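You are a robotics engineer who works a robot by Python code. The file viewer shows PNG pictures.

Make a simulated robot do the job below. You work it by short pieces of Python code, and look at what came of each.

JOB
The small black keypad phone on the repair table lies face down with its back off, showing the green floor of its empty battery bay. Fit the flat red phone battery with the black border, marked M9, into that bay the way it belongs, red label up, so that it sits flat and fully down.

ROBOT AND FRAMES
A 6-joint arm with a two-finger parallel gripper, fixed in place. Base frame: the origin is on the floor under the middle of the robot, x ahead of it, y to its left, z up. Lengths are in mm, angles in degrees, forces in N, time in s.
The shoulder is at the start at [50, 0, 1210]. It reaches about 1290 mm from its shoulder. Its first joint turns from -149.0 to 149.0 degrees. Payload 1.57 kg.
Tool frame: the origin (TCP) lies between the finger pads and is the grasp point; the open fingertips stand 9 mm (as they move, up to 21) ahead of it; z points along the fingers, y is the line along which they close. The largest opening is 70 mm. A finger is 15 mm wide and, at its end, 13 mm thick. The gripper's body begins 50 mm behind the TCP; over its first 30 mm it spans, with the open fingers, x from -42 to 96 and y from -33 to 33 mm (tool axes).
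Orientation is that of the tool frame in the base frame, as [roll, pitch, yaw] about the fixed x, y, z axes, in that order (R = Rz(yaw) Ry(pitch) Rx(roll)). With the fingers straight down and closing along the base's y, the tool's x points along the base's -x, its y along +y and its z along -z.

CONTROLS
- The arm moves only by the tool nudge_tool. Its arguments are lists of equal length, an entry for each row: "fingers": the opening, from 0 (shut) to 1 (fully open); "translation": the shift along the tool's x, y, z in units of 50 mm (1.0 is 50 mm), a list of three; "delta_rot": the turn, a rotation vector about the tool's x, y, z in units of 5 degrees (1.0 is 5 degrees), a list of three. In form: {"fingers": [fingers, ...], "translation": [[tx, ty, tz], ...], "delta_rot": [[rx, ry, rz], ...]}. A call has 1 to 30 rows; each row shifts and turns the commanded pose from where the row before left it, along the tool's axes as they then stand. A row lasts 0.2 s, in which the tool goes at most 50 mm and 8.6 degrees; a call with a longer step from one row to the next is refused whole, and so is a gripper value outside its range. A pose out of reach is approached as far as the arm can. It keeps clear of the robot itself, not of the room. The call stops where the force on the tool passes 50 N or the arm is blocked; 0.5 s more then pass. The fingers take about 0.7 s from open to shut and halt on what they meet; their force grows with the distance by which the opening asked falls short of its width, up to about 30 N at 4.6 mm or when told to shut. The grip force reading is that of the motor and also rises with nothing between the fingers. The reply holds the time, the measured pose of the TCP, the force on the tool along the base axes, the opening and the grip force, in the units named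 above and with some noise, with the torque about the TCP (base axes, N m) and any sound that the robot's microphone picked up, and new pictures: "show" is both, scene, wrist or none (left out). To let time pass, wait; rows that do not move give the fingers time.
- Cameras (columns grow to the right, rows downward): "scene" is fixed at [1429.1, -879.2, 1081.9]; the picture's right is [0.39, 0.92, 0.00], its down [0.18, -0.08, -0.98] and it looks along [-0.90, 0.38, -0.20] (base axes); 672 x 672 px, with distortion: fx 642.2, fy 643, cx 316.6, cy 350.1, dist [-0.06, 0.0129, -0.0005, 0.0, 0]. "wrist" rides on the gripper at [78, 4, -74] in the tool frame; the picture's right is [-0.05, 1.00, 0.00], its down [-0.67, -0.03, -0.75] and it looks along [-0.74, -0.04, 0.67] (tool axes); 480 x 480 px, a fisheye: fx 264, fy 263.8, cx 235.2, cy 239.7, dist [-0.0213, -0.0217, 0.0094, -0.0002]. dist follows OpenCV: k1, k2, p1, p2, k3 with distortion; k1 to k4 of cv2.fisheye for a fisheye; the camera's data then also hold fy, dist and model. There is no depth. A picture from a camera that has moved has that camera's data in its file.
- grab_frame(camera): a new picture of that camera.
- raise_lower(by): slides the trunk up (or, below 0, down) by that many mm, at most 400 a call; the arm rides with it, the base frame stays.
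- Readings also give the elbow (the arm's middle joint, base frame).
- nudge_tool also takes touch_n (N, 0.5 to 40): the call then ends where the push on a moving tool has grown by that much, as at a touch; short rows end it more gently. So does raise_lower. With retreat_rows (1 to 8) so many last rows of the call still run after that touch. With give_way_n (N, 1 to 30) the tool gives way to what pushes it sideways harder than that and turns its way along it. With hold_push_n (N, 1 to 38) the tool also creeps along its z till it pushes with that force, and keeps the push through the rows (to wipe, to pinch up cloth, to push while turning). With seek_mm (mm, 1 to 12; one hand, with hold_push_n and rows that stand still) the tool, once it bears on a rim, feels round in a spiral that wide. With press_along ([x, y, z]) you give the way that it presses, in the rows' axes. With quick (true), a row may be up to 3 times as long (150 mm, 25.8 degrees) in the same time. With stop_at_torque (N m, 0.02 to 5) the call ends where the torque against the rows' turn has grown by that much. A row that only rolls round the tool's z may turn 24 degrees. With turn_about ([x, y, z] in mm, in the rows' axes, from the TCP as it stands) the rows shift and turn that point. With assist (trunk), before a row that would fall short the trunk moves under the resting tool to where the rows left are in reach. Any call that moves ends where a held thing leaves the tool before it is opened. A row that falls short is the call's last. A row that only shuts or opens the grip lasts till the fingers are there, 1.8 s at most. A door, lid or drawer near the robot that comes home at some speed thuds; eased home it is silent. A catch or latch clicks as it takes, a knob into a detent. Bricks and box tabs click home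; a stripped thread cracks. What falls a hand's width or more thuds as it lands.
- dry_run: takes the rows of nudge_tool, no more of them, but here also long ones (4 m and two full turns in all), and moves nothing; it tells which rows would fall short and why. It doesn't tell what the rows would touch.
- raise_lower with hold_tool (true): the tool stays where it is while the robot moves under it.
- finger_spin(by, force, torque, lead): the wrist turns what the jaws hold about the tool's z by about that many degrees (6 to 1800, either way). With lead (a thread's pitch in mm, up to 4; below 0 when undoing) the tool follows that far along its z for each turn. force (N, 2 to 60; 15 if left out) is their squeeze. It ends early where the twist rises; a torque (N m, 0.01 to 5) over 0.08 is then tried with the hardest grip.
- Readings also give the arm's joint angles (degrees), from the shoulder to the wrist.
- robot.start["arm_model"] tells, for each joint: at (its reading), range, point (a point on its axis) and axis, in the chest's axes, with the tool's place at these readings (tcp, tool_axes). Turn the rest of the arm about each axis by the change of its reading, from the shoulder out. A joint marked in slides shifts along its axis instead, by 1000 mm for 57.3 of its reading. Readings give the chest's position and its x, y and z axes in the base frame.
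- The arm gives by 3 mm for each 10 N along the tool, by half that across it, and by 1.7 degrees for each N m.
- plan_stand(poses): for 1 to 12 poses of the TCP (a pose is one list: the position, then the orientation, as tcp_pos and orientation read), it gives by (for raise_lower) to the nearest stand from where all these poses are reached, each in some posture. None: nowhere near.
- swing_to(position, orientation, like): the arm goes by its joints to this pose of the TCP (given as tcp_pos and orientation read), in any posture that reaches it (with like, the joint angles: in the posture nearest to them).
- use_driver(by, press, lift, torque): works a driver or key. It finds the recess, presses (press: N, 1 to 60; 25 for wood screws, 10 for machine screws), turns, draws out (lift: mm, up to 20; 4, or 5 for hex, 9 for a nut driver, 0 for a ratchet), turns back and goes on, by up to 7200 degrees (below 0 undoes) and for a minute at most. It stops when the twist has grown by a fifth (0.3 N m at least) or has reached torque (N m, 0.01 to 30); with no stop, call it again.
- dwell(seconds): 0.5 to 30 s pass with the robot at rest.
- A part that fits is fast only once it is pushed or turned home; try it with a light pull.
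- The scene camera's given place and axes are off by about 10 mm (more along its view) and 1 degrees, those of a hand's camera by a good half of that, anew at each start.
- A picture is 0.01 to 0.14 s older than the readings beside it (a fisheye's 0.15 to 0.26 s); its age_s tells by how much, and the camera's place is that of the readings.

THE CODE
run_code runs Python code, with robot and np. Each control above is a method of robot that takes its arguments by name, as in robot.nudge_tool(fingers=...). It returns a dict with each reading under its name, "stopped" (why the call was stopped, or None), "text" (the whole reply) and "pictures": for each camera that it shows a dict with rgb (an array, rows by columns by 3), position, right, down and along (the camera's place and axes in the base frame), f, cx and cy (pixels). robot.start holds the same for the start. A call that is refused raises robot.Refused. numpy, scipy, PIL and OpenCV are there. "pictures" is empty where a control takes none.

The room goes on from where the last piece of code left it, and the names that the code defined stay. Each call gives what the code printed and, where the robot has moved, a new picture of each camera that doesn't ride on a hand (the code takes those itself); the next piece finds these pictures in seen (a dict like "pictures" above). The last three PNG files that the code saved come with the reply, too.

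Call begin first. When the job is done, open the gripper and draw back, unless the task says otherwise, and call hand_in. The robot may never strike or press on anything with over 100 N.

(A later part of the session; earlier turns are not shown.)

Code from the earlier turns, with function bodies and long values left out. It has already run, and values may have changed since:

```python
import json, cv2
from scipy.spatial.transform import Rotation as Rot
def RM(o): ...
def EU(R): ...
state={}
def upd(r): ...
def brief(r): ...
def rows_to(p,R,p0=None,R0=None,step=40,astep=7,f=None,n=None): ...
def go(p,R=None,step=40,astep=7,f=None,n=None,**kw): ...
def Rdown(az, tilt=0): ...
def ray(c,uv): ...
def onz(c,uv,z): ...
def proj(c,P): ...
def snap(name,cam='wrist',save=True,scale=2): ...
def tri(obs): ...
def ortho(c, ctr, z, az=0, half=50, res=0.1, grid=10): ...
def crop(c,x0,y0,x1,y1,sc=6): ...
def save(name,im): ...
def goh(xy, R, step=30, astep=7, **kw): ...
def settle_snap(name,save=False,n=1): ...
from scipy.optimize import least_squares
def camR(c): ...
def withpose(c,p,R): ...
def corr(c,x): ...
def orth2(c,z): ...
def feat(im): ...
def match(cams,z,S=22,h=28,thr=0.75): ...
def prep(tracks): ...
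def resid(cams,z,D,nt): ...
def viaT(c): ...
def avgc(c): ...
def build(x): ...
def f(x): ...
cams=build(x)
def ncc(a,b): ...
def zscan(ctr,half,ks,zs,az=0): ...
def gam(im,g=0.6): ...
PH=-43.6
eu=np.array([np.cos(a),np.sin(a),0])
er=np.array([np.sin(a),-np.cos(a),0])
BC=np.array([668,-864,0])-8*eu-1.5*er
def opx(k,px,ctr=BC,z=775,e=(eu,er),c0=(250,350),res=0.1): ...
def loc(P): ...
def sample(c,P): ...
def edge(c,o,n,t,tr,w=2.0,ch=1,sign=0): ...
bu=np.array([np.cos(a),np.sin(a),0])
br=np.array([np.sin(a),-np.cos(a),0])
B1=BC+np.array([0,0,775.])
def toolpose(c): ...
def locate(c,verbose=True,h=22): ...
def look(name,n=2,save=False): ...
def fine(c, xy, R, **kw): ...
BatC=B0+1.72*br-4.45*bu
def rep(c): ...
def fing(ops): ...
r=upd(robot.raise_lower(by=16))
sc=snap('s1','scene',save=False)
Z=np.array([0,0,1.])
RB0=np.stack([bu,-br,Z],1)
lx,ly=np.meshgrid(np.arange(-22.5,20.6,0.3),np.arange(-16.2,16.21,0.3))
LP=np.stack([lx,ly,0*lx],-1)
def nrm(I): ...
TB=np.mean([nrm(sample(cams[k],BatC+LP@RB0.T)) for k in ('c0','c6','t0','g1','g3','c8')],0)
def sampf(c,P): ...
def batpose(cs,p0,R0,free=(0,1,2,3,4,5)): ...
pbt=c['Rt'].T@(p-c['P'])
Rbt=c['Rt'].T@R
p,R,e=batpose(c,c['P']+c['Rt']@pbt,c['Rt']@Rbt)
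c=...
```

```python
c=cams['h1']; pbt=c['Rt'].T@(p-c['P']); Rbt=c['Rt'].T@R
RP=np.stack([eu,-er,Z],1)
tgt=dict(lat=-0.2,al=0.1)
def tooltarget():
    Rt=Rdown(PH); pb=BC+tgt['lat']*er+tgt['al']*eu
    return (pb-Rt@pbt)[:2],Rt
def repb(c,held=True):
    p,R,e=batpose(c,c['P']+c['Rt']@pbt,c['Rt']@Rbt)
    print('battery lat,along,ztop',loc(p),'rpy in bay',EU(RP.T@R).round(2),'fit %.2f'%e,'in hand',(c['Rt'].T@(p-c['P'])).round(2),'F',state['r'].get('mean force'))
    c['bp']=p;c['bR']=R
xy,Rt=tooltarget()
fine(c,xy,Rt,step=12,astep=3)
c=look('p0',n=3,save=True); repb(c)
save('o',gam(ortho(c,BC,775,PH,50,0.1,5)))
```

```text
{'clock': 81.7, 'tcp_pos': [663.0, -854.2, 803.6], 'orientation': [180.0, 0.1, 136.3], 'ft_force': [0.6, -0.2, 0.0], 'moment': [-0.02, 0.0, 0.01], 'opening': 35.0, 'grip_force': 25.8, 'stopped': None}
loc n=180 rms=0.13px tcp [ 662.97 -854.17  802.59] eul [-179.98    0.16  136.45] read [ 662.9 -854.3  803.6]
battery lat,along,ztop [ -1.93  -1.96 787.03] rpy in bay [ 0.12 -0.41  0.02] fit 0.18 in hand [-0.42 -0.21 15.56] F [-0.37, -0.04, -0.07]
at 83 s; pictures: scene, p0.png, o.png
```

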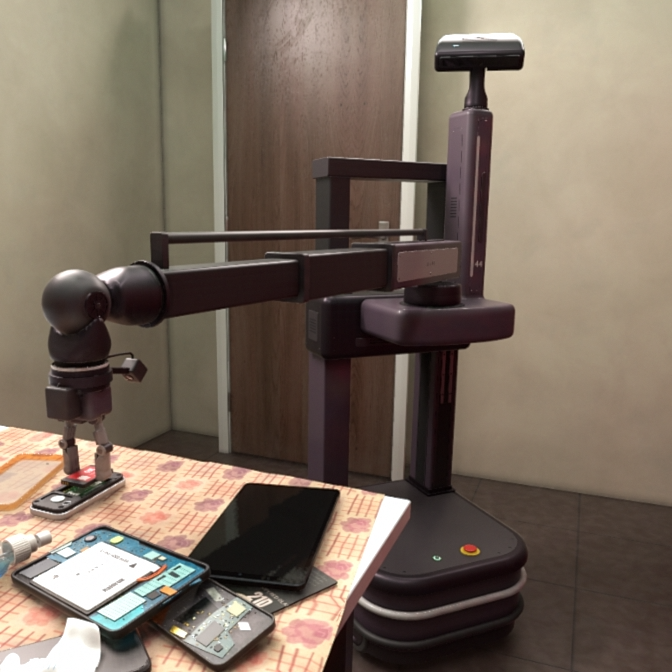

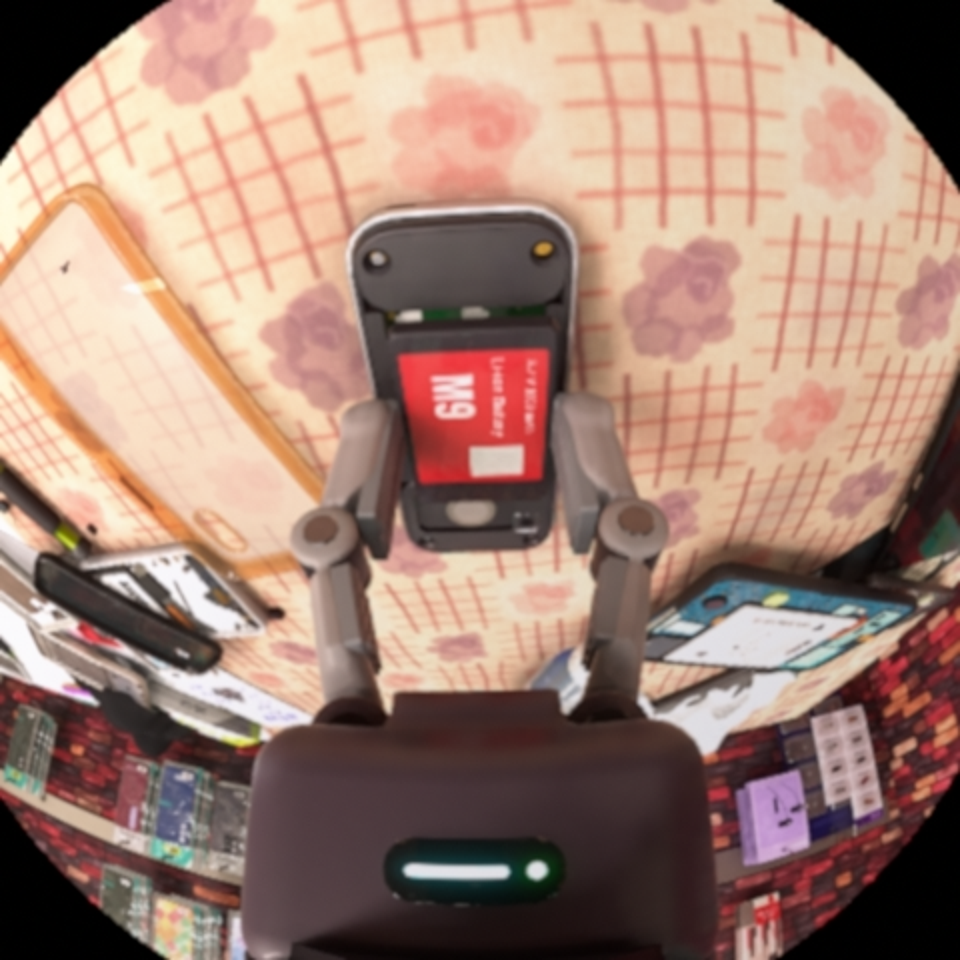

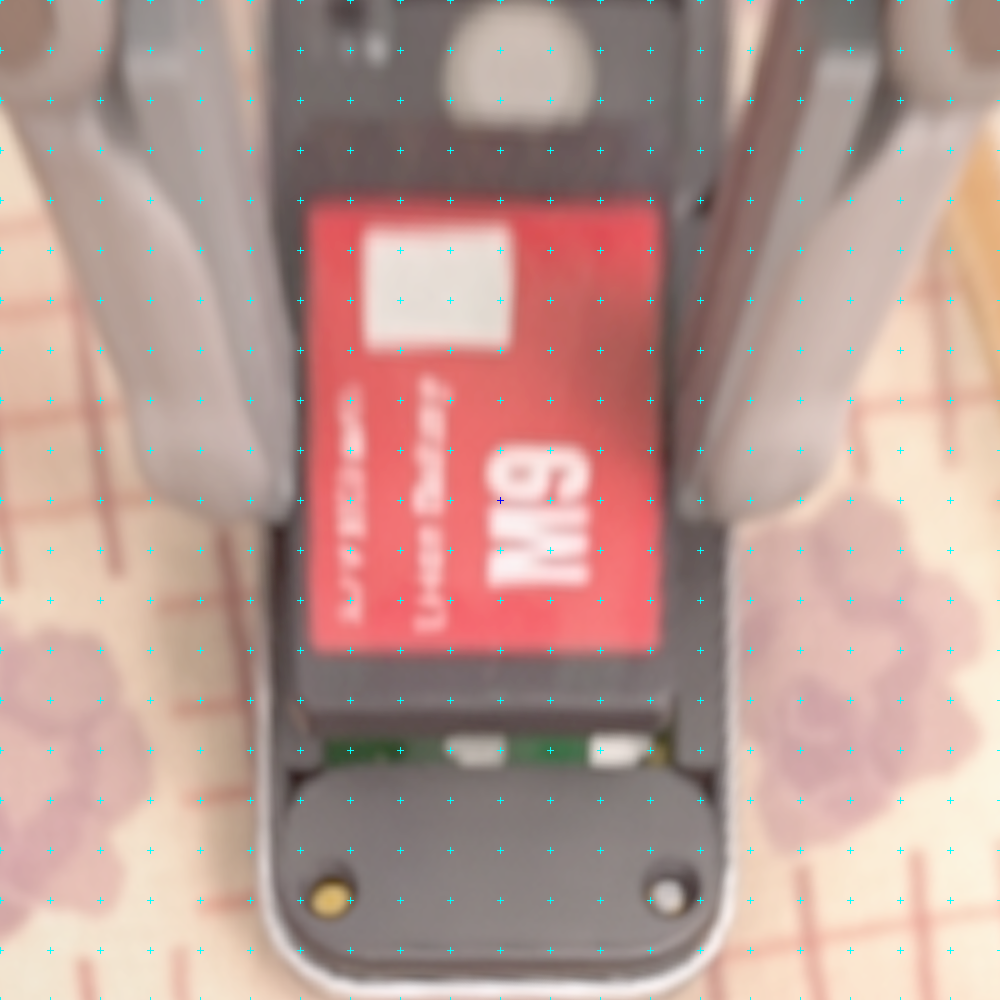

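```python
tgt.update(lat=-0.1,al=0.1)
def shift(dl,da,n=2,**kw):
    d=dl*er+da*eu; t=(Rdown(PH).T@d)/50/n
    r=upd(robot.nudge_tool(fingers=[state['f']]*n,translation=[t.tolist()]*n,delta_rot=[[0,0,0]]*n,**kw)); return r
def err(c):
    l=loc(c['bp']); return tgt['lat']-l[0],tgt['al']-l[1]
dl,da=err(c); shift(dl*0.8,da*0.8); c=look('p1'); repb(c)
r=upd(robot.raise_lower(by=-4,touch_n=3)); c=look('p2'); repb(c)
for i in range(4):
    dl,da=err(c)
    if abs(dl)<0.15 and abs(da)<0.2: break
    print('shift',round(dl,2),round(da,2)); shift(dl*0.8,da*0.8); c=look('p3'); repb(c)
```

```text
loc n=176 rms=0.14px tcp [ 662.47 -856.71  802.58] eul [-179.98    0.14  136.46] read [ 662.1 -856.3  802.9]
battery lat,along,ztop [  0.26  -0.55 786.99] rpy in bay [ 0.12 -0.39  0.03] fit 0.18 in hand [-0.44 -0.22 15.59] F [-0.15, -0.04, -0.19]
loc n=170 rms=0.14px tcp [ 662.75 -855.93  798.95] eul [-179.98    0.13  136.45] read [ 662.4 -856.5  800.2]
battery lat,along,ztop [ -0.5   -0.89 783.36] rpy in bay [ 0.08 -0.4   0.01] fit 0.18 in hand [-0.45 -0.21 15.59] F [0.13, -0.12, -0.18]
shift 0.4 0.99
loc n=173 rms=0.14px tcp [ 663.17 -857.42  798.93] eul [-179.99    0.14  136.46] read [ 663.8 -858.3  798.2]
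battery lat,along,ztop [  0.28   0.47 783.32] rpy in bay [ 0.08 -0.43  0.01] fit 0.18 in hand [-0.46 -0.21 15.61] F [-0.23, 0.27, -0.4]
shift -0.38 -0.37
loc n=173 rms=0.14px tcp [ 663.17 -857.4   798.93] eul [-179.99    0.13  136.46] read [ 663.8 -858.3  798.2]
battery lat,along,ztop [  0.27   0.46 783.31] rpy in bay [ 0.07 -0.43  0.  ] fit 0.18 in hand [-0.47 -0.21 15.62] F [0.32, -0.18, -0.04]
shift -0.37 -0.36
loc n=173 rms=0.13px tcp [ 663.45 -856.53  798.95] eul [-179.98    0.14  136.45] read [ 663.3 -856.9  798.3]
battery lat,along,ztop [ -0.55   0.05 783.35] rpy in bay [ 0.06 -0.42 -0.  ] fit 0.18 in hand [-0.46 -0.22 15.6 ] F [-0.02, -0.18, -0.46]
shift 0.45 0.05
loc n=172 rms=0.14px tcp [ 663.44 -856.51  798.95] eul [-179.98    0.15  136.45] read [ 663.3 -856.9  798.3]
battery lat,along,ztop [ -0.55   0.03 783.35] rpy in bay [ 0.06 -0.42 -0.  ] fit 0.18 in hand [-0.46 -0.22 15.61] F [0.1, -0.49, -0.35]
at 93 s; pictures: scene
```

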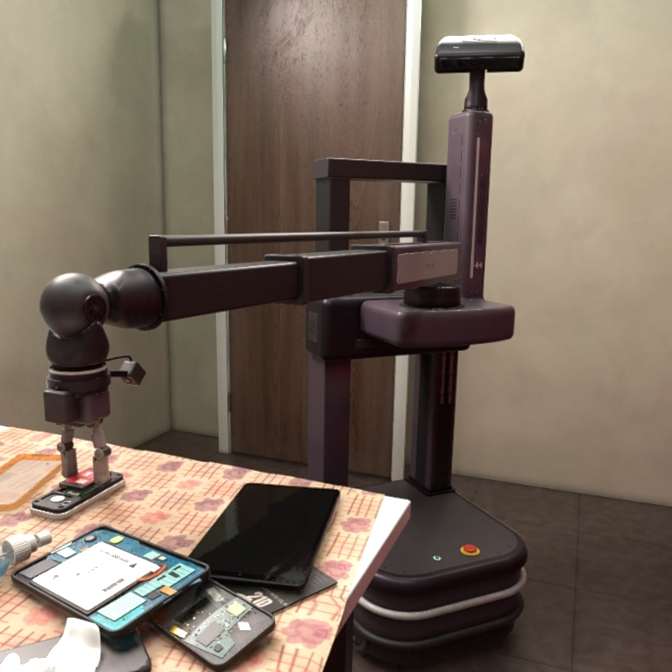

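```python
shift(0.17,0.1); c=look('p4'); repb(c)
r=upd(robot.raise_lower(by=-2)); c=look('p5'); repb(c)
save('o',gam(crop(c,170,110,310,290,6),0.6))
```

```text
loc n=173 rms=0.14px tcp [ 663.   -857.48  798.94] eul [-179.98    0.14  136.45] read [ 662.1 -857.7  799.9]
battery lat,along,ztop [  0.45   0.39 783.33] rpy in bay [ 0.06 -0.43 -0.02] fit 0.18 in hand [-0.47 -0.22 15.61] F [-0.15, 0.05, -0.01]
loc n=165 rms=0.16px tcp [ 662.97 -857.56  796.79] eul [-179.99    0.12  136.47] read [ 661.3 -857.6  796.6]
battery lat,along,ztop [  0.53   0.38 781.21] rpy in bay [ 0.11 -0.38  0.02] fit 0.19 in hand [-0.43 -0.22 15.58] F [0.2, 0.05, -0.11]
at 96 s; pictures: scene, o.png
```

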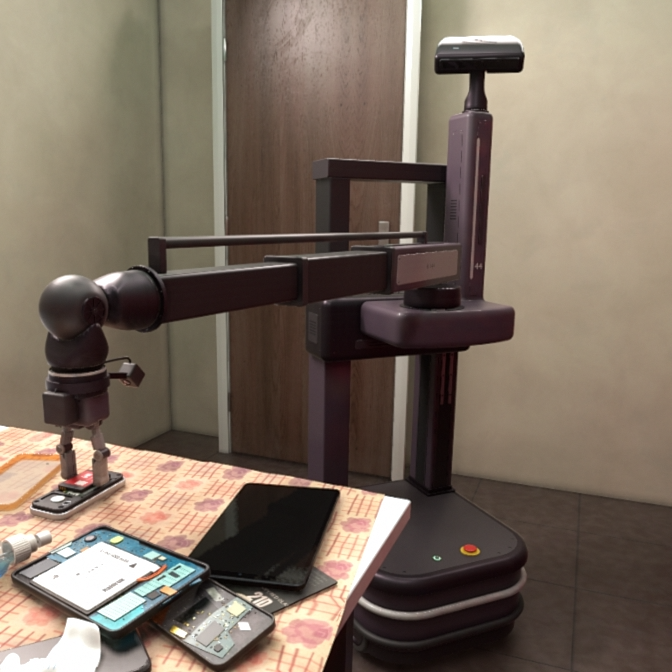

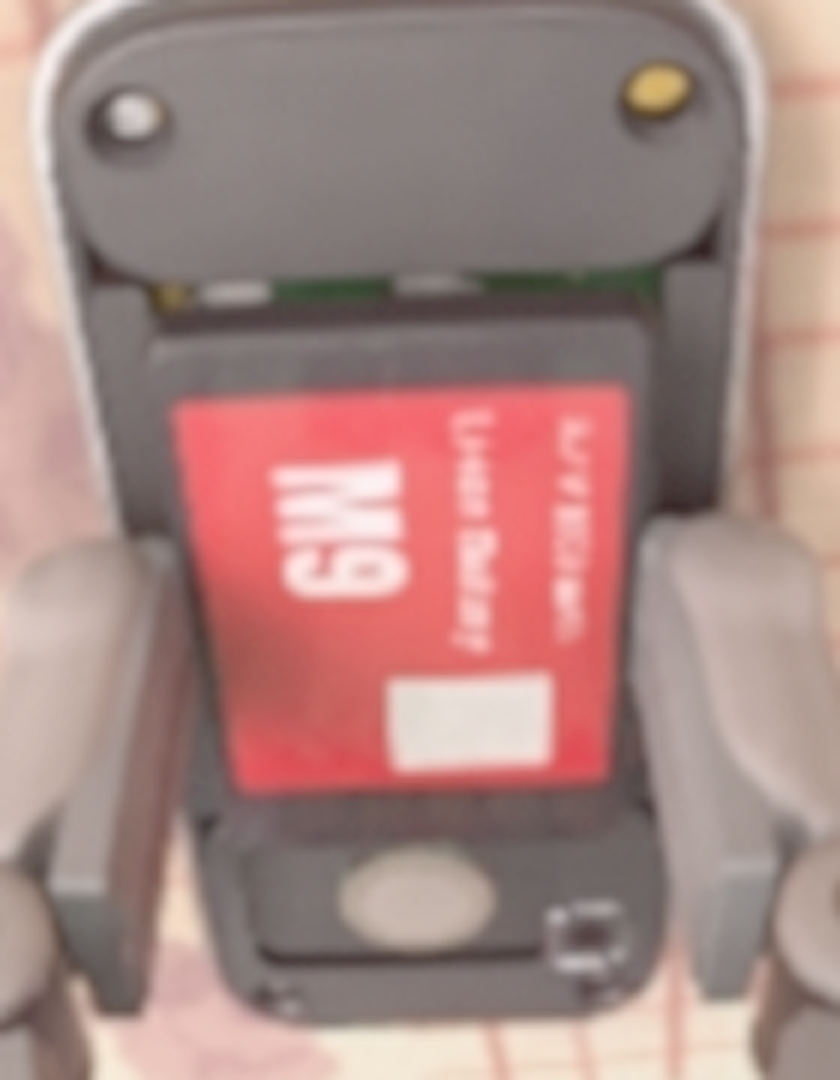

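```python
r=upd(robot.raise_lower(by=1))
shift(-2.0,-0.15); c=look('p6'); repb(c)
dl,da=err(c); shift(dl-0.45,0); c=look('p7'); repb(c)
```

```text
loc n=168 rms=0.13px tcp [ 664.57 -855.83  797.58] eul [-179.98    0.13  136.46] read [ 664.  -856.5  798.2]
battery lat,along,ztop [ -1.84   0.37 781.98] rpy in bay [ 0.1  -0.41  0.02] fit 0.18 in hand [-0.45 -0.21 15.6 ] F [-0.2, -0.08, -0.05]
loc n=170 rms=0.14px tcp [ 663.21 -856.4   797.59] eul [-179.98    0.14  136.46] read [ 663.5 -857.4  798. ]
battery lat,along,ztop [ -0.48  -0.21 781.98] rpy in bay [ 0.07 -0.42  0.01] fit 0.18 in hand [-0.46 -0.22 15.61] F [0.14, 0.04, -0.12]
at 100 s; pictures: scene
```

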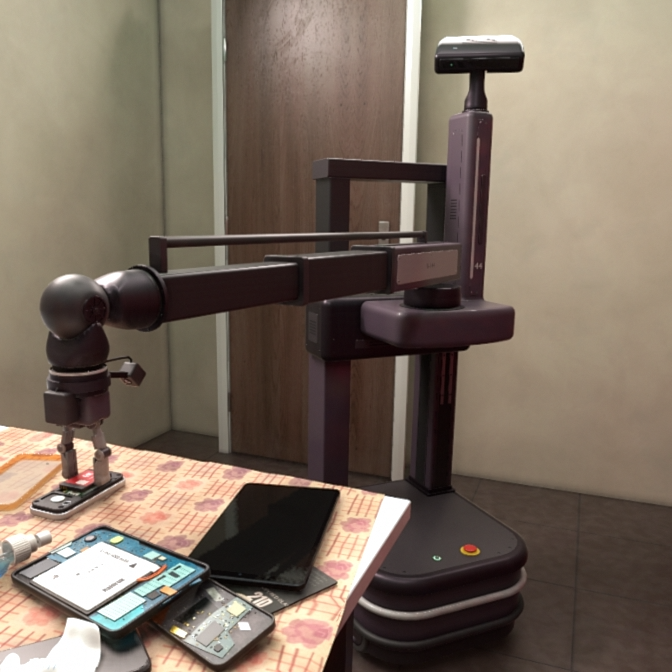

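```python
tgt.update(lat=-0.1,al=0.2)
for i in range(8):
    dl,da=err(c)
    if abs(dl)<0.2 and abs(da)<0.3: break
    v=np.array([dl,da])*0.7
    print('shift',v.round(2)); shift(*v); c=look('p8',n=1); repb(c)
```

```text
shift [0.27 0.29]
loc n=170 rms=0.15px tcp [ 663.22 -856.39  797.59] eul [-179.98    0.14  136.46] read [ 663.5 -857.4  798. ]
battery lat,along,ztop [ -0.49  -0.22 782.  ] rpy in bay [ 0.05 -0.42  0.01] fit 0.18 in hand [-0.45 -0.22 15.59] F [0.06, 0.02, 0.4]
shift [0.27 0.29]
loc n=169 rms=0.13px tcp [ 663.69 -857.78  797.58] eul [-179.99    0.13  136.47] read [ 663.3 -858.6  796.8]
battery lat,along,ztop [  0.19   1.09 781.95] rpy in bay [ 0.12 -0.47  0.03] fit 0.19 in hand [-0.47 -0.22 15.63] F [0.62, -0.2, -0.82]
shift [-0.2  -0.62]
loc n=168 rms=0.13px tcp [ 663.7  -857.77  797.56] eul [-180.      0.12  136.47] read [ 663.4 -858.6  796.8]
battery lat,along,ztop [  0.16   1.08 781.95] rpy in bay [ 0.1  -0.39  0.01] fit 0.18 in hand [-0.46 -0.21 15.61] F [0.13, 0.0, 0.03]
shift [-0.18 -0.62]
loc n=169 rms=0.14px tcp [ 663.09 -856.44  797.63] eul [-179.97    0.14  136.45] read [ 664.  -857.2  798.3]
battery lat,along,ztop [ -0.37  -0.27 782.02] rpy in bay [ 0.06 -0.44 -0.01] fit 0.18 in hand [-0.46 -0.21 15.61] F [0.3, -0.29, -0.23]
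shift [0.19 0.33]
loc n=170 rms=0.14px tcp [ 663.09 -856.5   797.61] eul [-179.97    0.14  136.45] read [ 664.  -857.2  798.3]
battery lat,along,ztop [ -0.33  -0.24 782.02] rpy in bay [ 0.04 -0.42  0.  ] fit 0.18 in hand [-0.45 -0.21 15.59] F [0.14, 0.28, -0.4]
shift [0.16 0.31]
loc n=167 rms=0.14px tcp [ 663.33 -857.19  797.58] eul [-179.98    0.14  136.46] read [ 662.9 -857.5  797.9]
battery lat,along,ztop [  0.     0.42 781.97] rpy in bay [ 0.07 -0.41  0.03] fit 0.18 in hand [-0.46 -0.21 15.61] F [0.0, -0.02, 0.38]
at 106 s; pictures: scene
```

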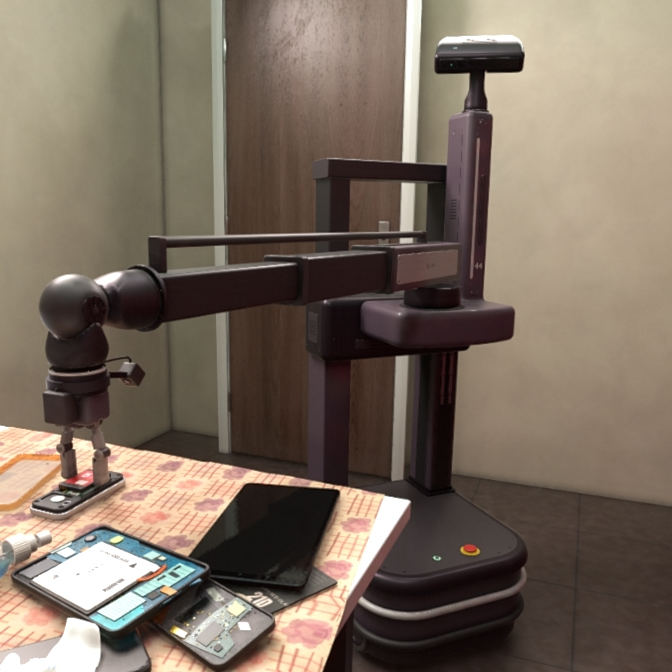

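```python
for i in range(8):
    r=upd(robot.raise_lower(by=-0.7)); c=look('d%d'%i,n=1); repb(c)
    if state['r']['mean force'][2]>1.2 or r['stopped'] or c['P'][2]<792.6: break
print(state['r']['text'])
save('o',gam(crop(c,170,110,310,290,6),0.6))
sc=snap('s2','scene',save=False); save('o2',gam(crop(sc,20,440,140,530,8),0.7))
```

```text
loc n=167 rms=0.14px tcp [ 663.33 -857.21  797.58] eul [-179.99    0.13  136.46] read [ 662.9 -857.5  797.9]
battery lat,along,ztop [  0.02   0.42 782.  ] rpy in bay [ 0.06 -0.4   0.02] fit 0.18 in hand [-0.44 -0.21 15.59] F [0.19, 0.3, -0.2]
loc n=164 rms=0.16px tcp [ 663.24 -857.25  796.43] eul [-179.98    0.14  136.46] read [ 662.7 -858.6  796.3]
battery lat,along,ztop [  0.12   0.4  780.81] rpy in bay [ 0.14 -0.41  0.04] fit 0.19 in hand [-0.47 -0.22 15.62] F [0.18, -0.14, -0.05]
loc n=165 rms=0.15px tcp [ 663.26 -857.28  796.42] eul [-179.99    0.13  136.46] read [ 662.7 -858.6  796.3]
battery lat,along,ztop [  0.13   0.43 780.8 ] rpy in bay [ 0.15 -0.42  0.03] fit 0.19 in hand [-0.46 -0.22 15.62] F [0.06, -0.2, -0.16]
loc n=159 rms=0.17px tcp [ 663.19 -857.36  795.24] eul [-179.99    0.14  136.47] read [ 661.7 -858.2  794.7]
battery lat,along,ztop [  0.23   0.4  779.67] rpy in bay [ 0.12 -0.38  0.02] fit 0.19 in hand [-0.43 -0.22 15.58] F [-0.17, -0.07, -0.46]
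loc n=154 rms=0.13px tcp [ 663.11 -857.36  794.1 ] eul [-179.98    0.14  136.46] read [ 663.4 -859.2  793.9]
battery lat,along,ztop [  0.28   0.37 778.51] rpy in bay [ 0.11 -0.41  0.03] fit 0.19 in hand [-0.45 -0.22 15.6 ] F [-0.3, -0.16, -0.47]
loc n=157 rms=0.18px tcp [ 663.12 -857.37  794.09] eul [-179.99    0.13  136.46] read [ 663.4 -859.2  793.8]
battery lat,along,ztop [  0.28   0.38 778.5 ] rpy in bay [ 0.11 -0.4   0.01] fit 0.19 in hand [-0.44 -0.21 15.59] F [-0.02, -0.1, -0.01]
loc n=150 rms=0.13px tcp [ 663.03 -857.41  792.94] eul [-179.99    0.14  136.46] read [ 662.6 -858.3  792.6]
battery lat,along,ztop [  0.37   0.32 777.36] rpy in bay [ 0.14 -0.38  0.02] fit 0.19 in hand [-0.43 -0.21 15.58] F [0.62, -0.33, 0.12]
loc n=150 rms=0.13px tcp [ 663.03 -857.39  792.94] eul [-179.98    0.14  136.46] read [ 662.6 -858.3  792.6]
battery lat,along,ztop [  0.36   0.33 777.34] rpy in bay [ 0.11 -0.42  0.01] fit 0.19 in hand [-0.45 -0.21 15.6 ] F [0.36, -0.03, -0.25]
clock: 114.3
tcp_pos: [662.6, -858.3, 792.6]
orientation: [180.0, 0.2, 136.5]
ft_force: [0.3, -0.9, 0.0]
mean force: [0.36, -0.03, -0.25]
moment: [0.01, 0.02, 0.0]
opening: 35.0
grip_force: 25.4
joint angles: [54.5, 0.0, 16.5, 16.3, 0.0, -89.9, -10.9]
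elbow: [603.1, -777.5, 981.5]
trunk travel left (down, up): [-474.0, 496.0]
chest position: [-0.1, 0.3, 978.7]
chest axes: [[1.0, 0.0, 0.0001], [0.0, 1.0, 0.0001], [-0.0001, -0.0001, 1.0]]
at 114 s; pictures: scene, o.png, o2.png
```

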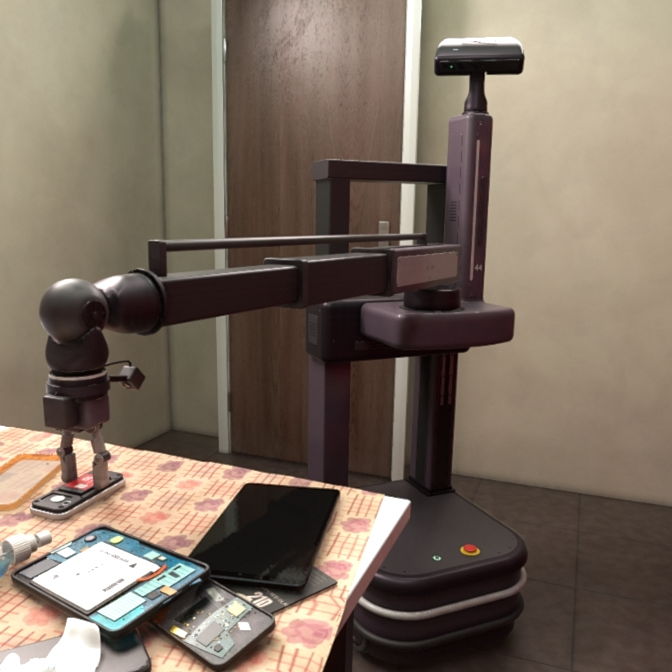

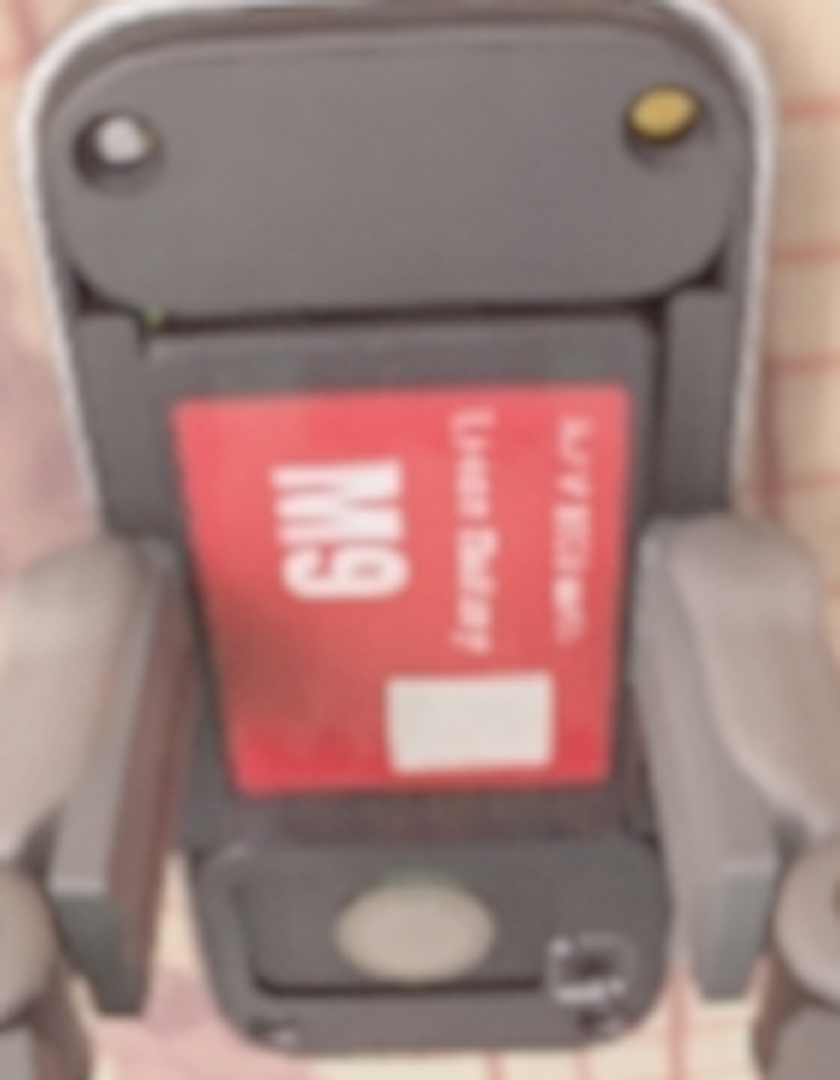

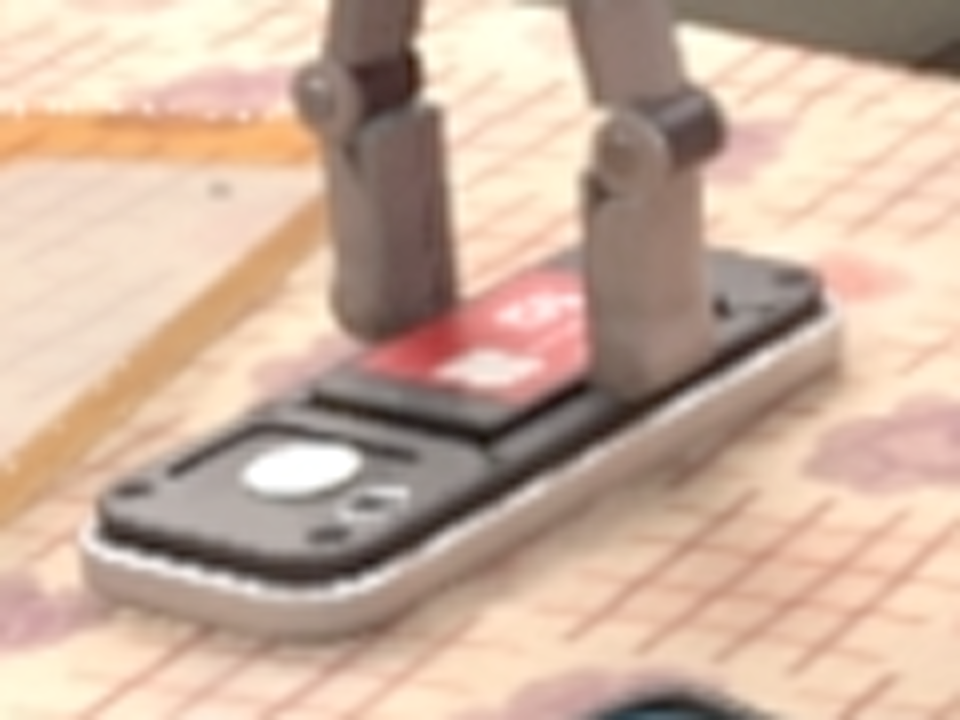

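```python
r=fing([34,37.5,41,44,44]); print(r['text'])
c=look('e0',n=3)
p,R,e=batpose(c,BC+0.3*er+0.3*eu+774.8*Z,RP); print(loc(p),EU(RP.T@R).round(2),e)
save('o',gam(crop(c,170,110,310,290,6),0.6))
sc=snap('s3','scene',save=False); save('o2',gam(crop(sc,20,440,140,530,8),0.7))
```

```text
{'clock': 115.7, 'tcp_pos': [662.8, -857.6, 791.2], 'orientation': [180.0, 0.2, 136.5], 'ft_force': [0.3, 0.7, 0.6], 'moment': [-0.03, 0.01, -0.01], 'opening': 44.5, 'grip_force': 0.1, 'stopped': None}
clock: 115.7
tcp_pos: [662.8, -857.6, 791.2]
orientation: [180.0, 0.2, 136.5]
ft_force: [0.3, 0.7, 0.6]
mean force: [-0.07, -0.01, 0.2]
moment: [-0.03, 0.01, -0.01]
opening: 44.5
grip_force: 0.1
joint angles: [54.5, 0.0, 16.5, 16.3, 0.0, -89.9, -11.0]
elbow: [600.7, -774.5, 975.8]
joints allow a turn about the tool's z of: [180.0, -160.0]
trunk travel left (down, up): [-474.0, 496.0]
chest position: [-0.2, -0.8, 978.7]
chest axes: [[1.0, 0.0, 0.0001], [0.0, 1.0, 0.0], [-0.0001, 0.0, 1.0]]
loc n=143 rms=0.15px tcp [ 662.87 -857.5   791.79] eul [180.     0.14 136.47] read [ 662.8 -857.6  791.2]
[  0.62   0.27 775.72] [-0.44 -3.67 -0.12] 0.14844163
at 117 s; pictures: scene, o.png, o2.png
```

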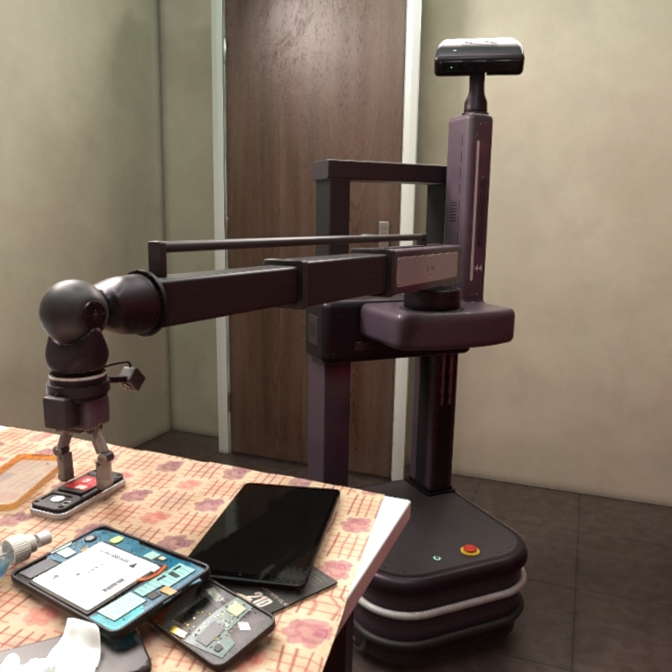

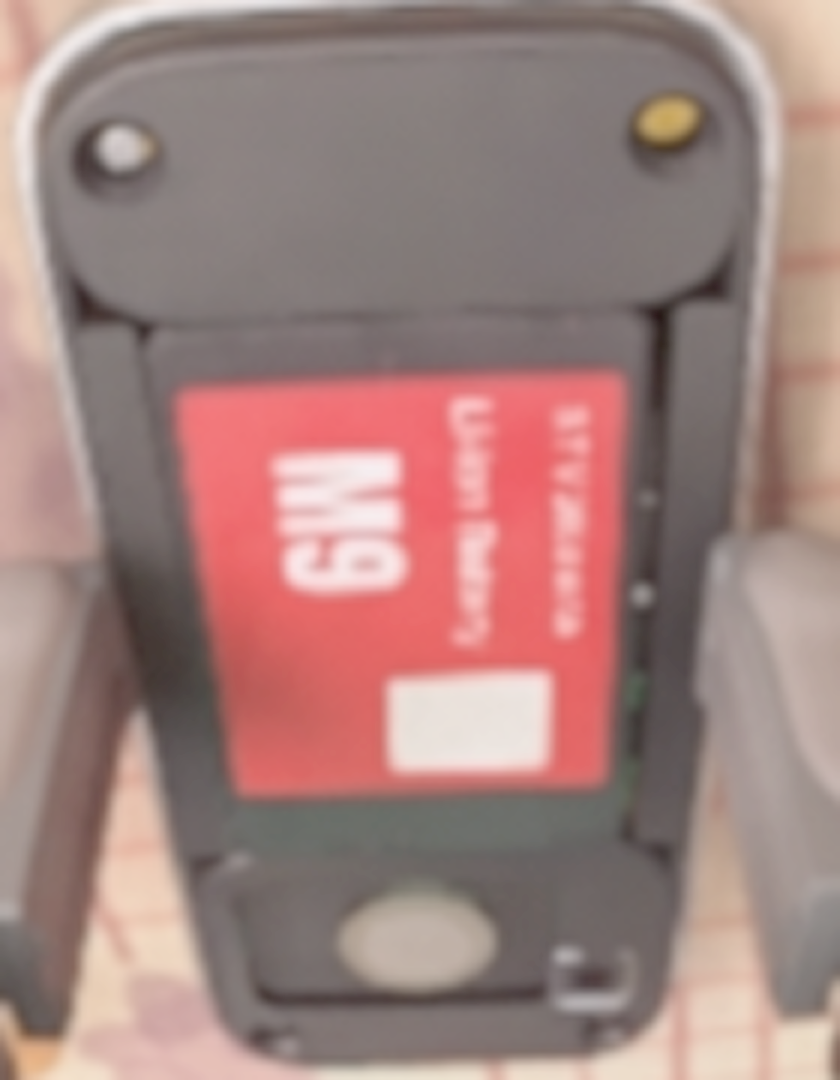

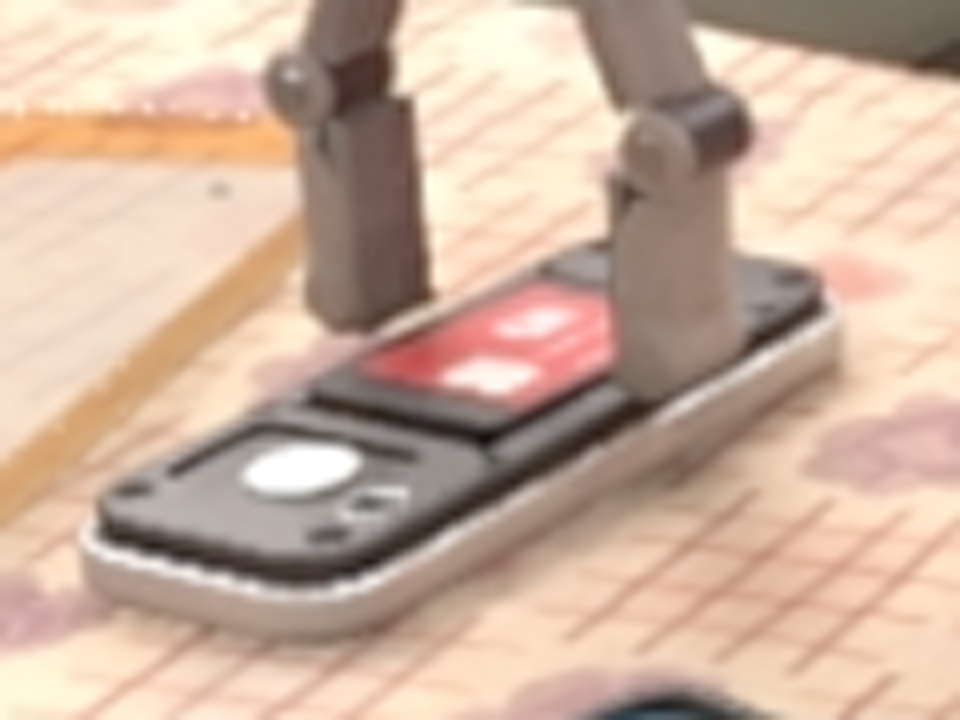

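```python
r=upd(robot.raise_lower(by=16)); brief(r)
fing([20,0,0,0])
c=look('f0')
fine(c,(BC+13*eu+0.5*er)[:2],Rdown(PH),step=5)
c=look('f1',n=2,save=True); print(loc(c['P']))
sc=snap('s4','scene',save=False); save('o2',gam(crop(sc,20,440,140,530,8),0.7))
```

```text
{'clock': 118.1, 'tcp_pos': [661.7, -857.2, 808.2], 'orientation': [180.0, 0.2, 136.5], 'ft_force': [-0.5, 0.7, 0.3], 'moment': [0.0, -0.04, 0.02], 'opening': 44.5, 'grip_force': 0.1, 'stopped': None}
{'clock': 119.9, 'tcp_pos': [661.8, -857.6, 808.4], 'orientation': [180.0, 0.2, 136.5], 'ft_force': [0.1, -0.3, -0.2], 'moment': [-0.01, -0.04, 0.0], 'opening': 0.0, 'grip_force': 22.5, 'stopped': None}
loc n=190 rms=0.13px tcp [ 663.18 -857.58  807.8 ] eul [-179.99    0.15  136.46] read [ 661.8 -857.6  808.4]
{'clock': 121.8, 'tcp_pos': [672.7, -866.2, 807.7], 'orientation': [180.0, 0.2, 136.5], 'ft_force': [-1.0, 0.5, -0.5], 'moment': [0.0, -0.01, 0.01], 'opening': 0.0, 'grip_force': 22.4, 'stopped': None}
loc n=190 rms=0.12px tcp [ 673.05 -865.83  807.77] eul [-180.      0.15  136.46] read [ 672.5 -866.   807.8]
[ -0.66  12.91 807.77]
at 123 s; pictures: scene, f1.png, o2.png
```

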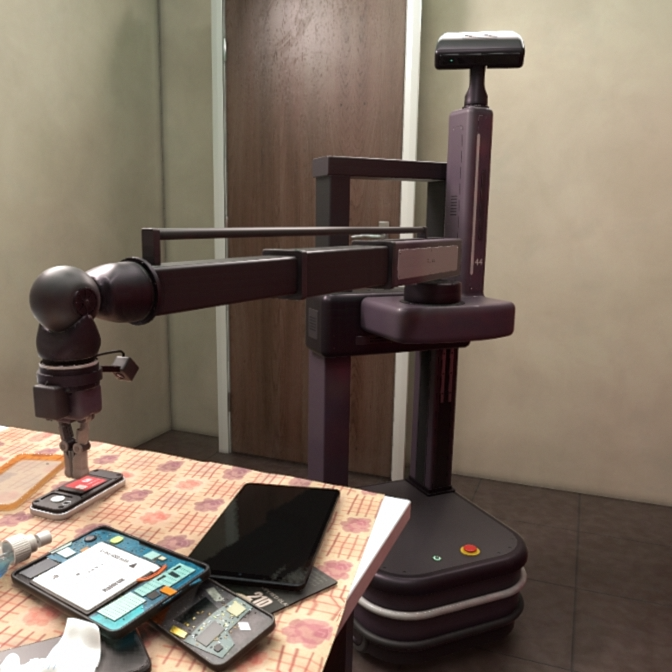

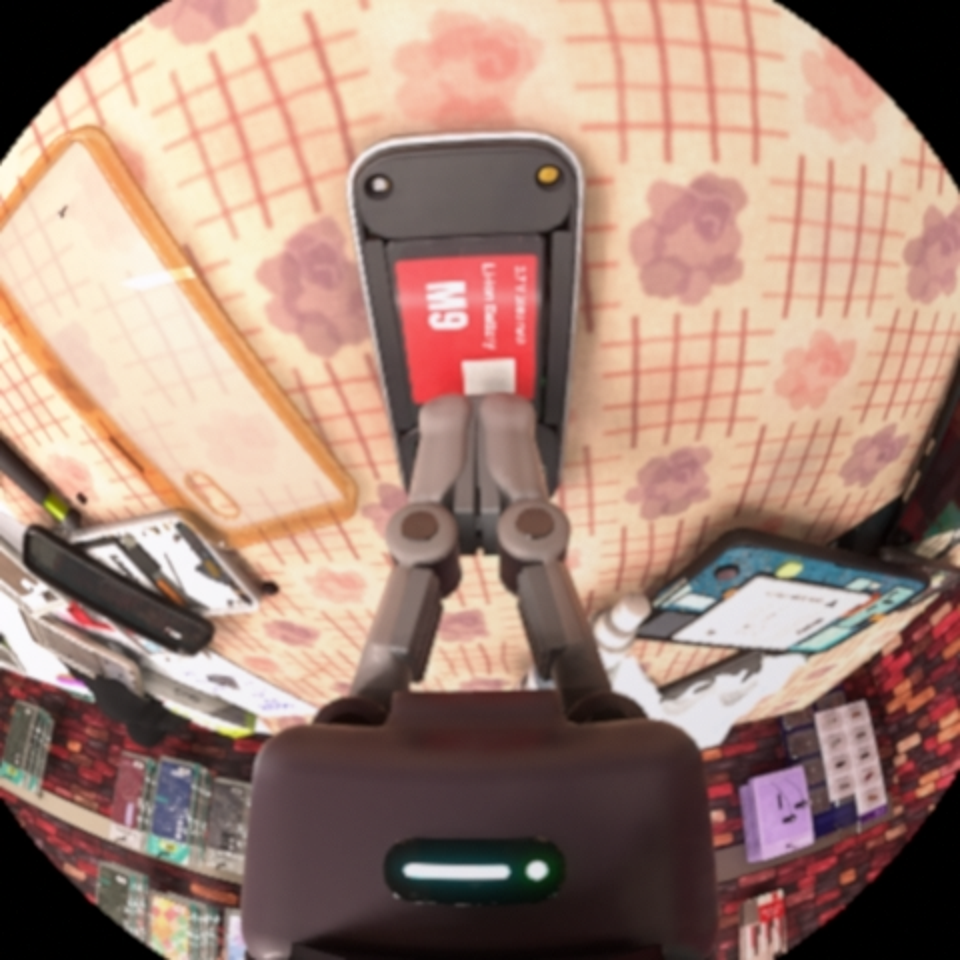

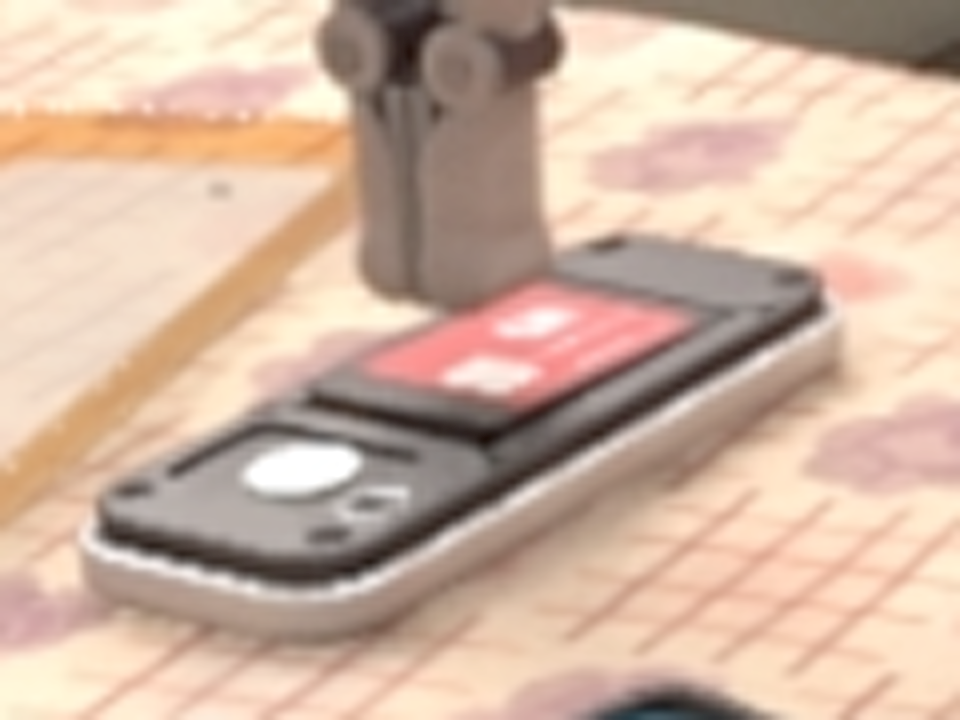

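```python
r=upd(robot.raise_lower(by=-7)); c=look('q0',n=1)
for i in range(9):
    r=upd(robot.raise_lower(by=-1.15)); snd=[l for l in r['text'].split('\n') if 'sound' in l or 'click' in l]
    c=look('q%d'%(i+1),n=1); mf=state['r']['mean force']; print(loc(c['P']),mf,snd,r['stopped'])
    if mf[2]>6 or r['stopped']: break
print(r['text'])
save('o',gam(crop(c,170,90,310,270,6),0.6))
sc=snap('s5','scene',save=False); save('o2',gam(crop(sc,20,440,140,530,8),0.7))
```

```text
loc n=181 rms=0.12px tcp [ 672.51 -866.75  801.19] eul [-180.      0.13  136.46] read [ 672.2 -867.4  800.9]
loc n=178 rms=0.12px tcp [ 672.86 -865.89  800.03] eul [179.99   0.13 136.47] read [ 672.1 -866.4  800.6]
[ -0.48  12.82 800.03] [-0.3, -0.4, 0.08] [] None
loc n=175 rms=0.12px tcp [ 672.77 -865.96  798.86] eul [180.     0.13 136.47] read [ 672.5 -866.3  798.8]
[ -0.37  12.81 798.86] [0.73, 0.08, 0.06] [] None
loc n=174 rms=0.12px tcp [ 672.67 -865.99  797.75] eul [-180.      0.14  136.46] read [ 672.4 -866.   797.9]
[ -0.28  12.76 797.75] [0.18, -0.05, -0.04] [] None
loc n=172 rms=0.12px tcp [ 672.62 -866.04  796.6 ] eul [-180.      0.14  136.47] read [ 672.2 -866.4  796.1]
[ -0.21  12.75 796.6 ] [-0.15, -0.15, -0.06] [] None
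loc n=170 rms=0.12px tcp [ 672.89 -866.27  795.5 ] eul [-179.99    0.15  136.47] read [ 671.7 -866.2  795.5]
[ -0.23  13.11 795.5 ] [0.2, -0.08, 0.29] [] None
loc n=167 rms=0.12px tcp [ 672.79 -866.33  794.36] eul [180.     0.13 136.47] read [ 673.  -866.4  794.1]
[ -0.11  13.07 794.36] [-0.04, 0.01, -0.01] [] None
loc n=166 rms=0.13px tcp [ 672.73 -866.38  793.2 ] eul [179.99   0.13 136.48] read [ 672.1 -867.   793.1]
[ -0.04  13.07 793.2 ] [-0.01, 0.34, -0.12] [] None
loc n=161 rms=0.12px tcp [ 672.67 -866.32  792.87] eul [180.     0.17 136.47] read [ 672.  -867.   792.7]
[ -0.04  12.98 792.87] [0.95, -0.65, 7.36] [] None
clock: 132.5
tcp_pos: [672.0, -867.0, 792.7]
orientation: [180.0, 0.3, 136.5]
ft_force: [0.3, -0.1, 7.3]
moment: [-0.01, -0.01, -0.02]
opening: 0.0
grip_force: 24.8
joint angles: [54.3, 0.0, 16.9, 16.7, 0.0, -89.9, -10.8]
elbow: [614.8, -787.7, 977.5]
trunk travel left (down, up): [-474.0, 496.0]
chest position: [-0.5, -0.2, 977.1]
chest axes: [[1.0, 0.0, 0.0005], [0.0, 1.0, -0.0005], [-0.0005, 0.0005, 1.0]]
at 133 s; pictures: scene, o.png, o2.png
```

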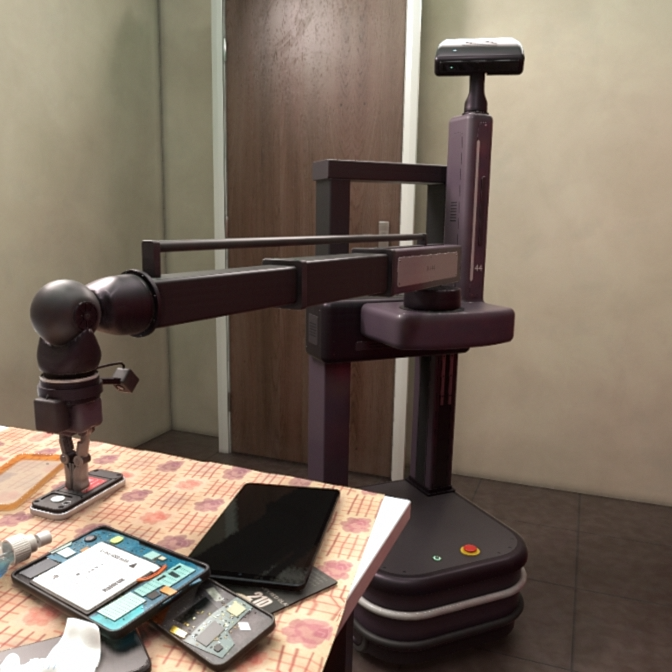

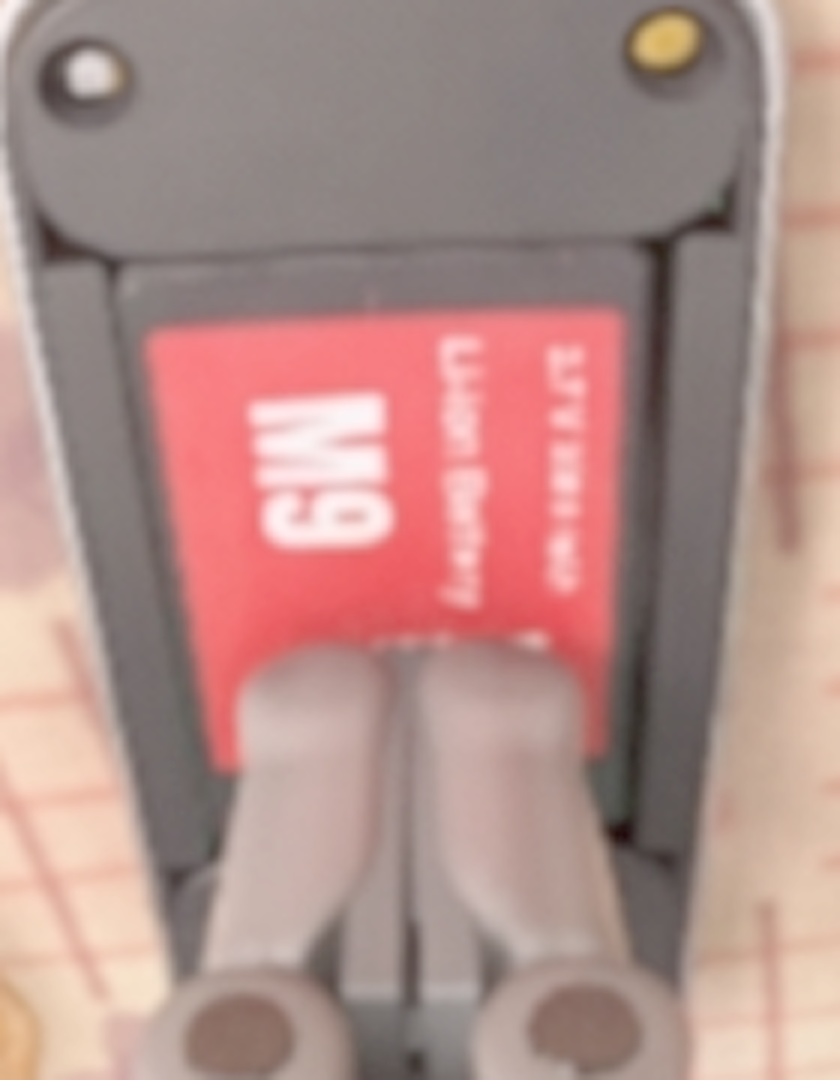

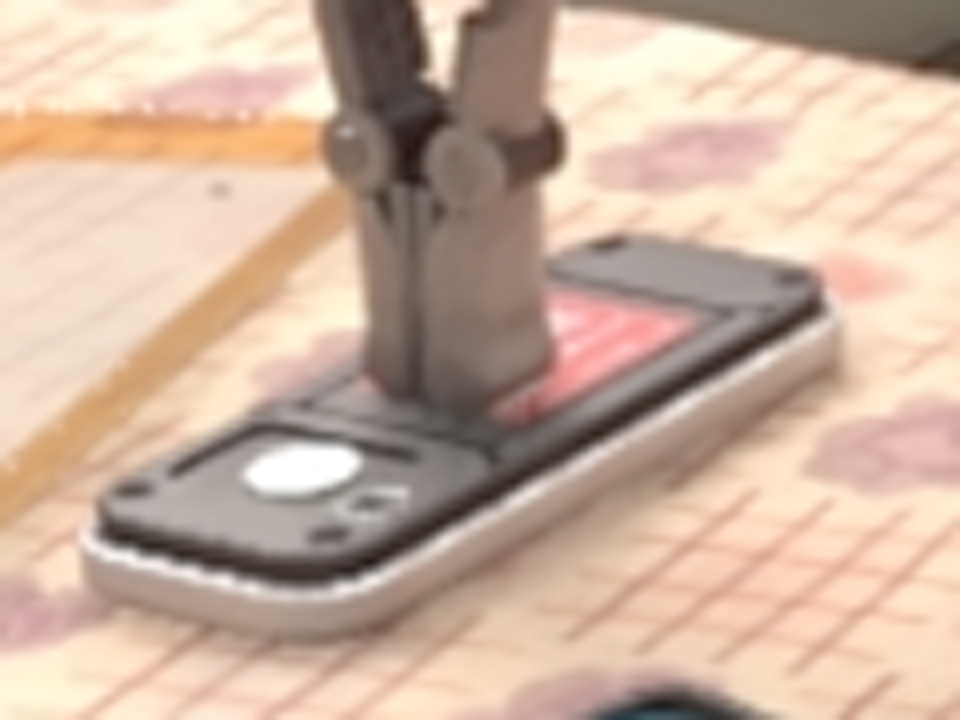

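```python
r=upd(robot.raise_lower(by=3)); brief(r)
r=upd(robot.raise_lower(by=14)); brief(r)
fing([70,70,70])
c=look('v0',n=3)
p,R,e=batpose(c,BC+0.3*er+0.0*eu+774.5*Z,RP); print(loc(p),EU(RP.T@R).round(2),e)
save('o',gam(crop(c,170,60,310,260,6),0.6))
sc=snap('s6','scene',save=False); save('o2',gam(crop(sc,20,440,140,530,8),0.7))
```

```text
{'clock': 133.9, 'tcp_pos': [672.5, -867.0, 796.0], 'orientation': [180.0, 0.2, 136.5], 'ft_force': [-0.4, 0.5, 0.5], 'moment': [0.01, 0.03, 0.01], 'opening': 0.0, 'grip_force': 23.0, 'stopped': None}
{'clock': 134.7, 'tcp_pos': [673.1, -866.8, 809.3], 'orientation': [180.0, 0.2, 136.5], 'ft_force': [0.3, -0.5, 0.0], 'moment': [-0.01, 0.01, 0.04], 'opening': 0.0, 'grip_force': 22.0, 'stopped': None}
{'clock': 136.1, 'tcp_pos': [673.5, -866.8, 809.5], 'orientation': [180.0, 0.2, 136.5], 'ft_force': [0.0, -0.4, 0.2], 'moment': [-0.01, 0.03, 0.0], 'opening': 70.2, 'grip_force': 0.1, 'stopped': None}
loc n=231 rms=0.12px tcp [ 673.01 -866.57  808.81] eul [179.96   0.08 136.53] read [ 673.5 -866.8  809.5]
[  0.52   0.52 773.73] [ 0.02 -0.56  0.19] 0.24221021
at 138 s; pictures: scene, o.png, o2.png
```

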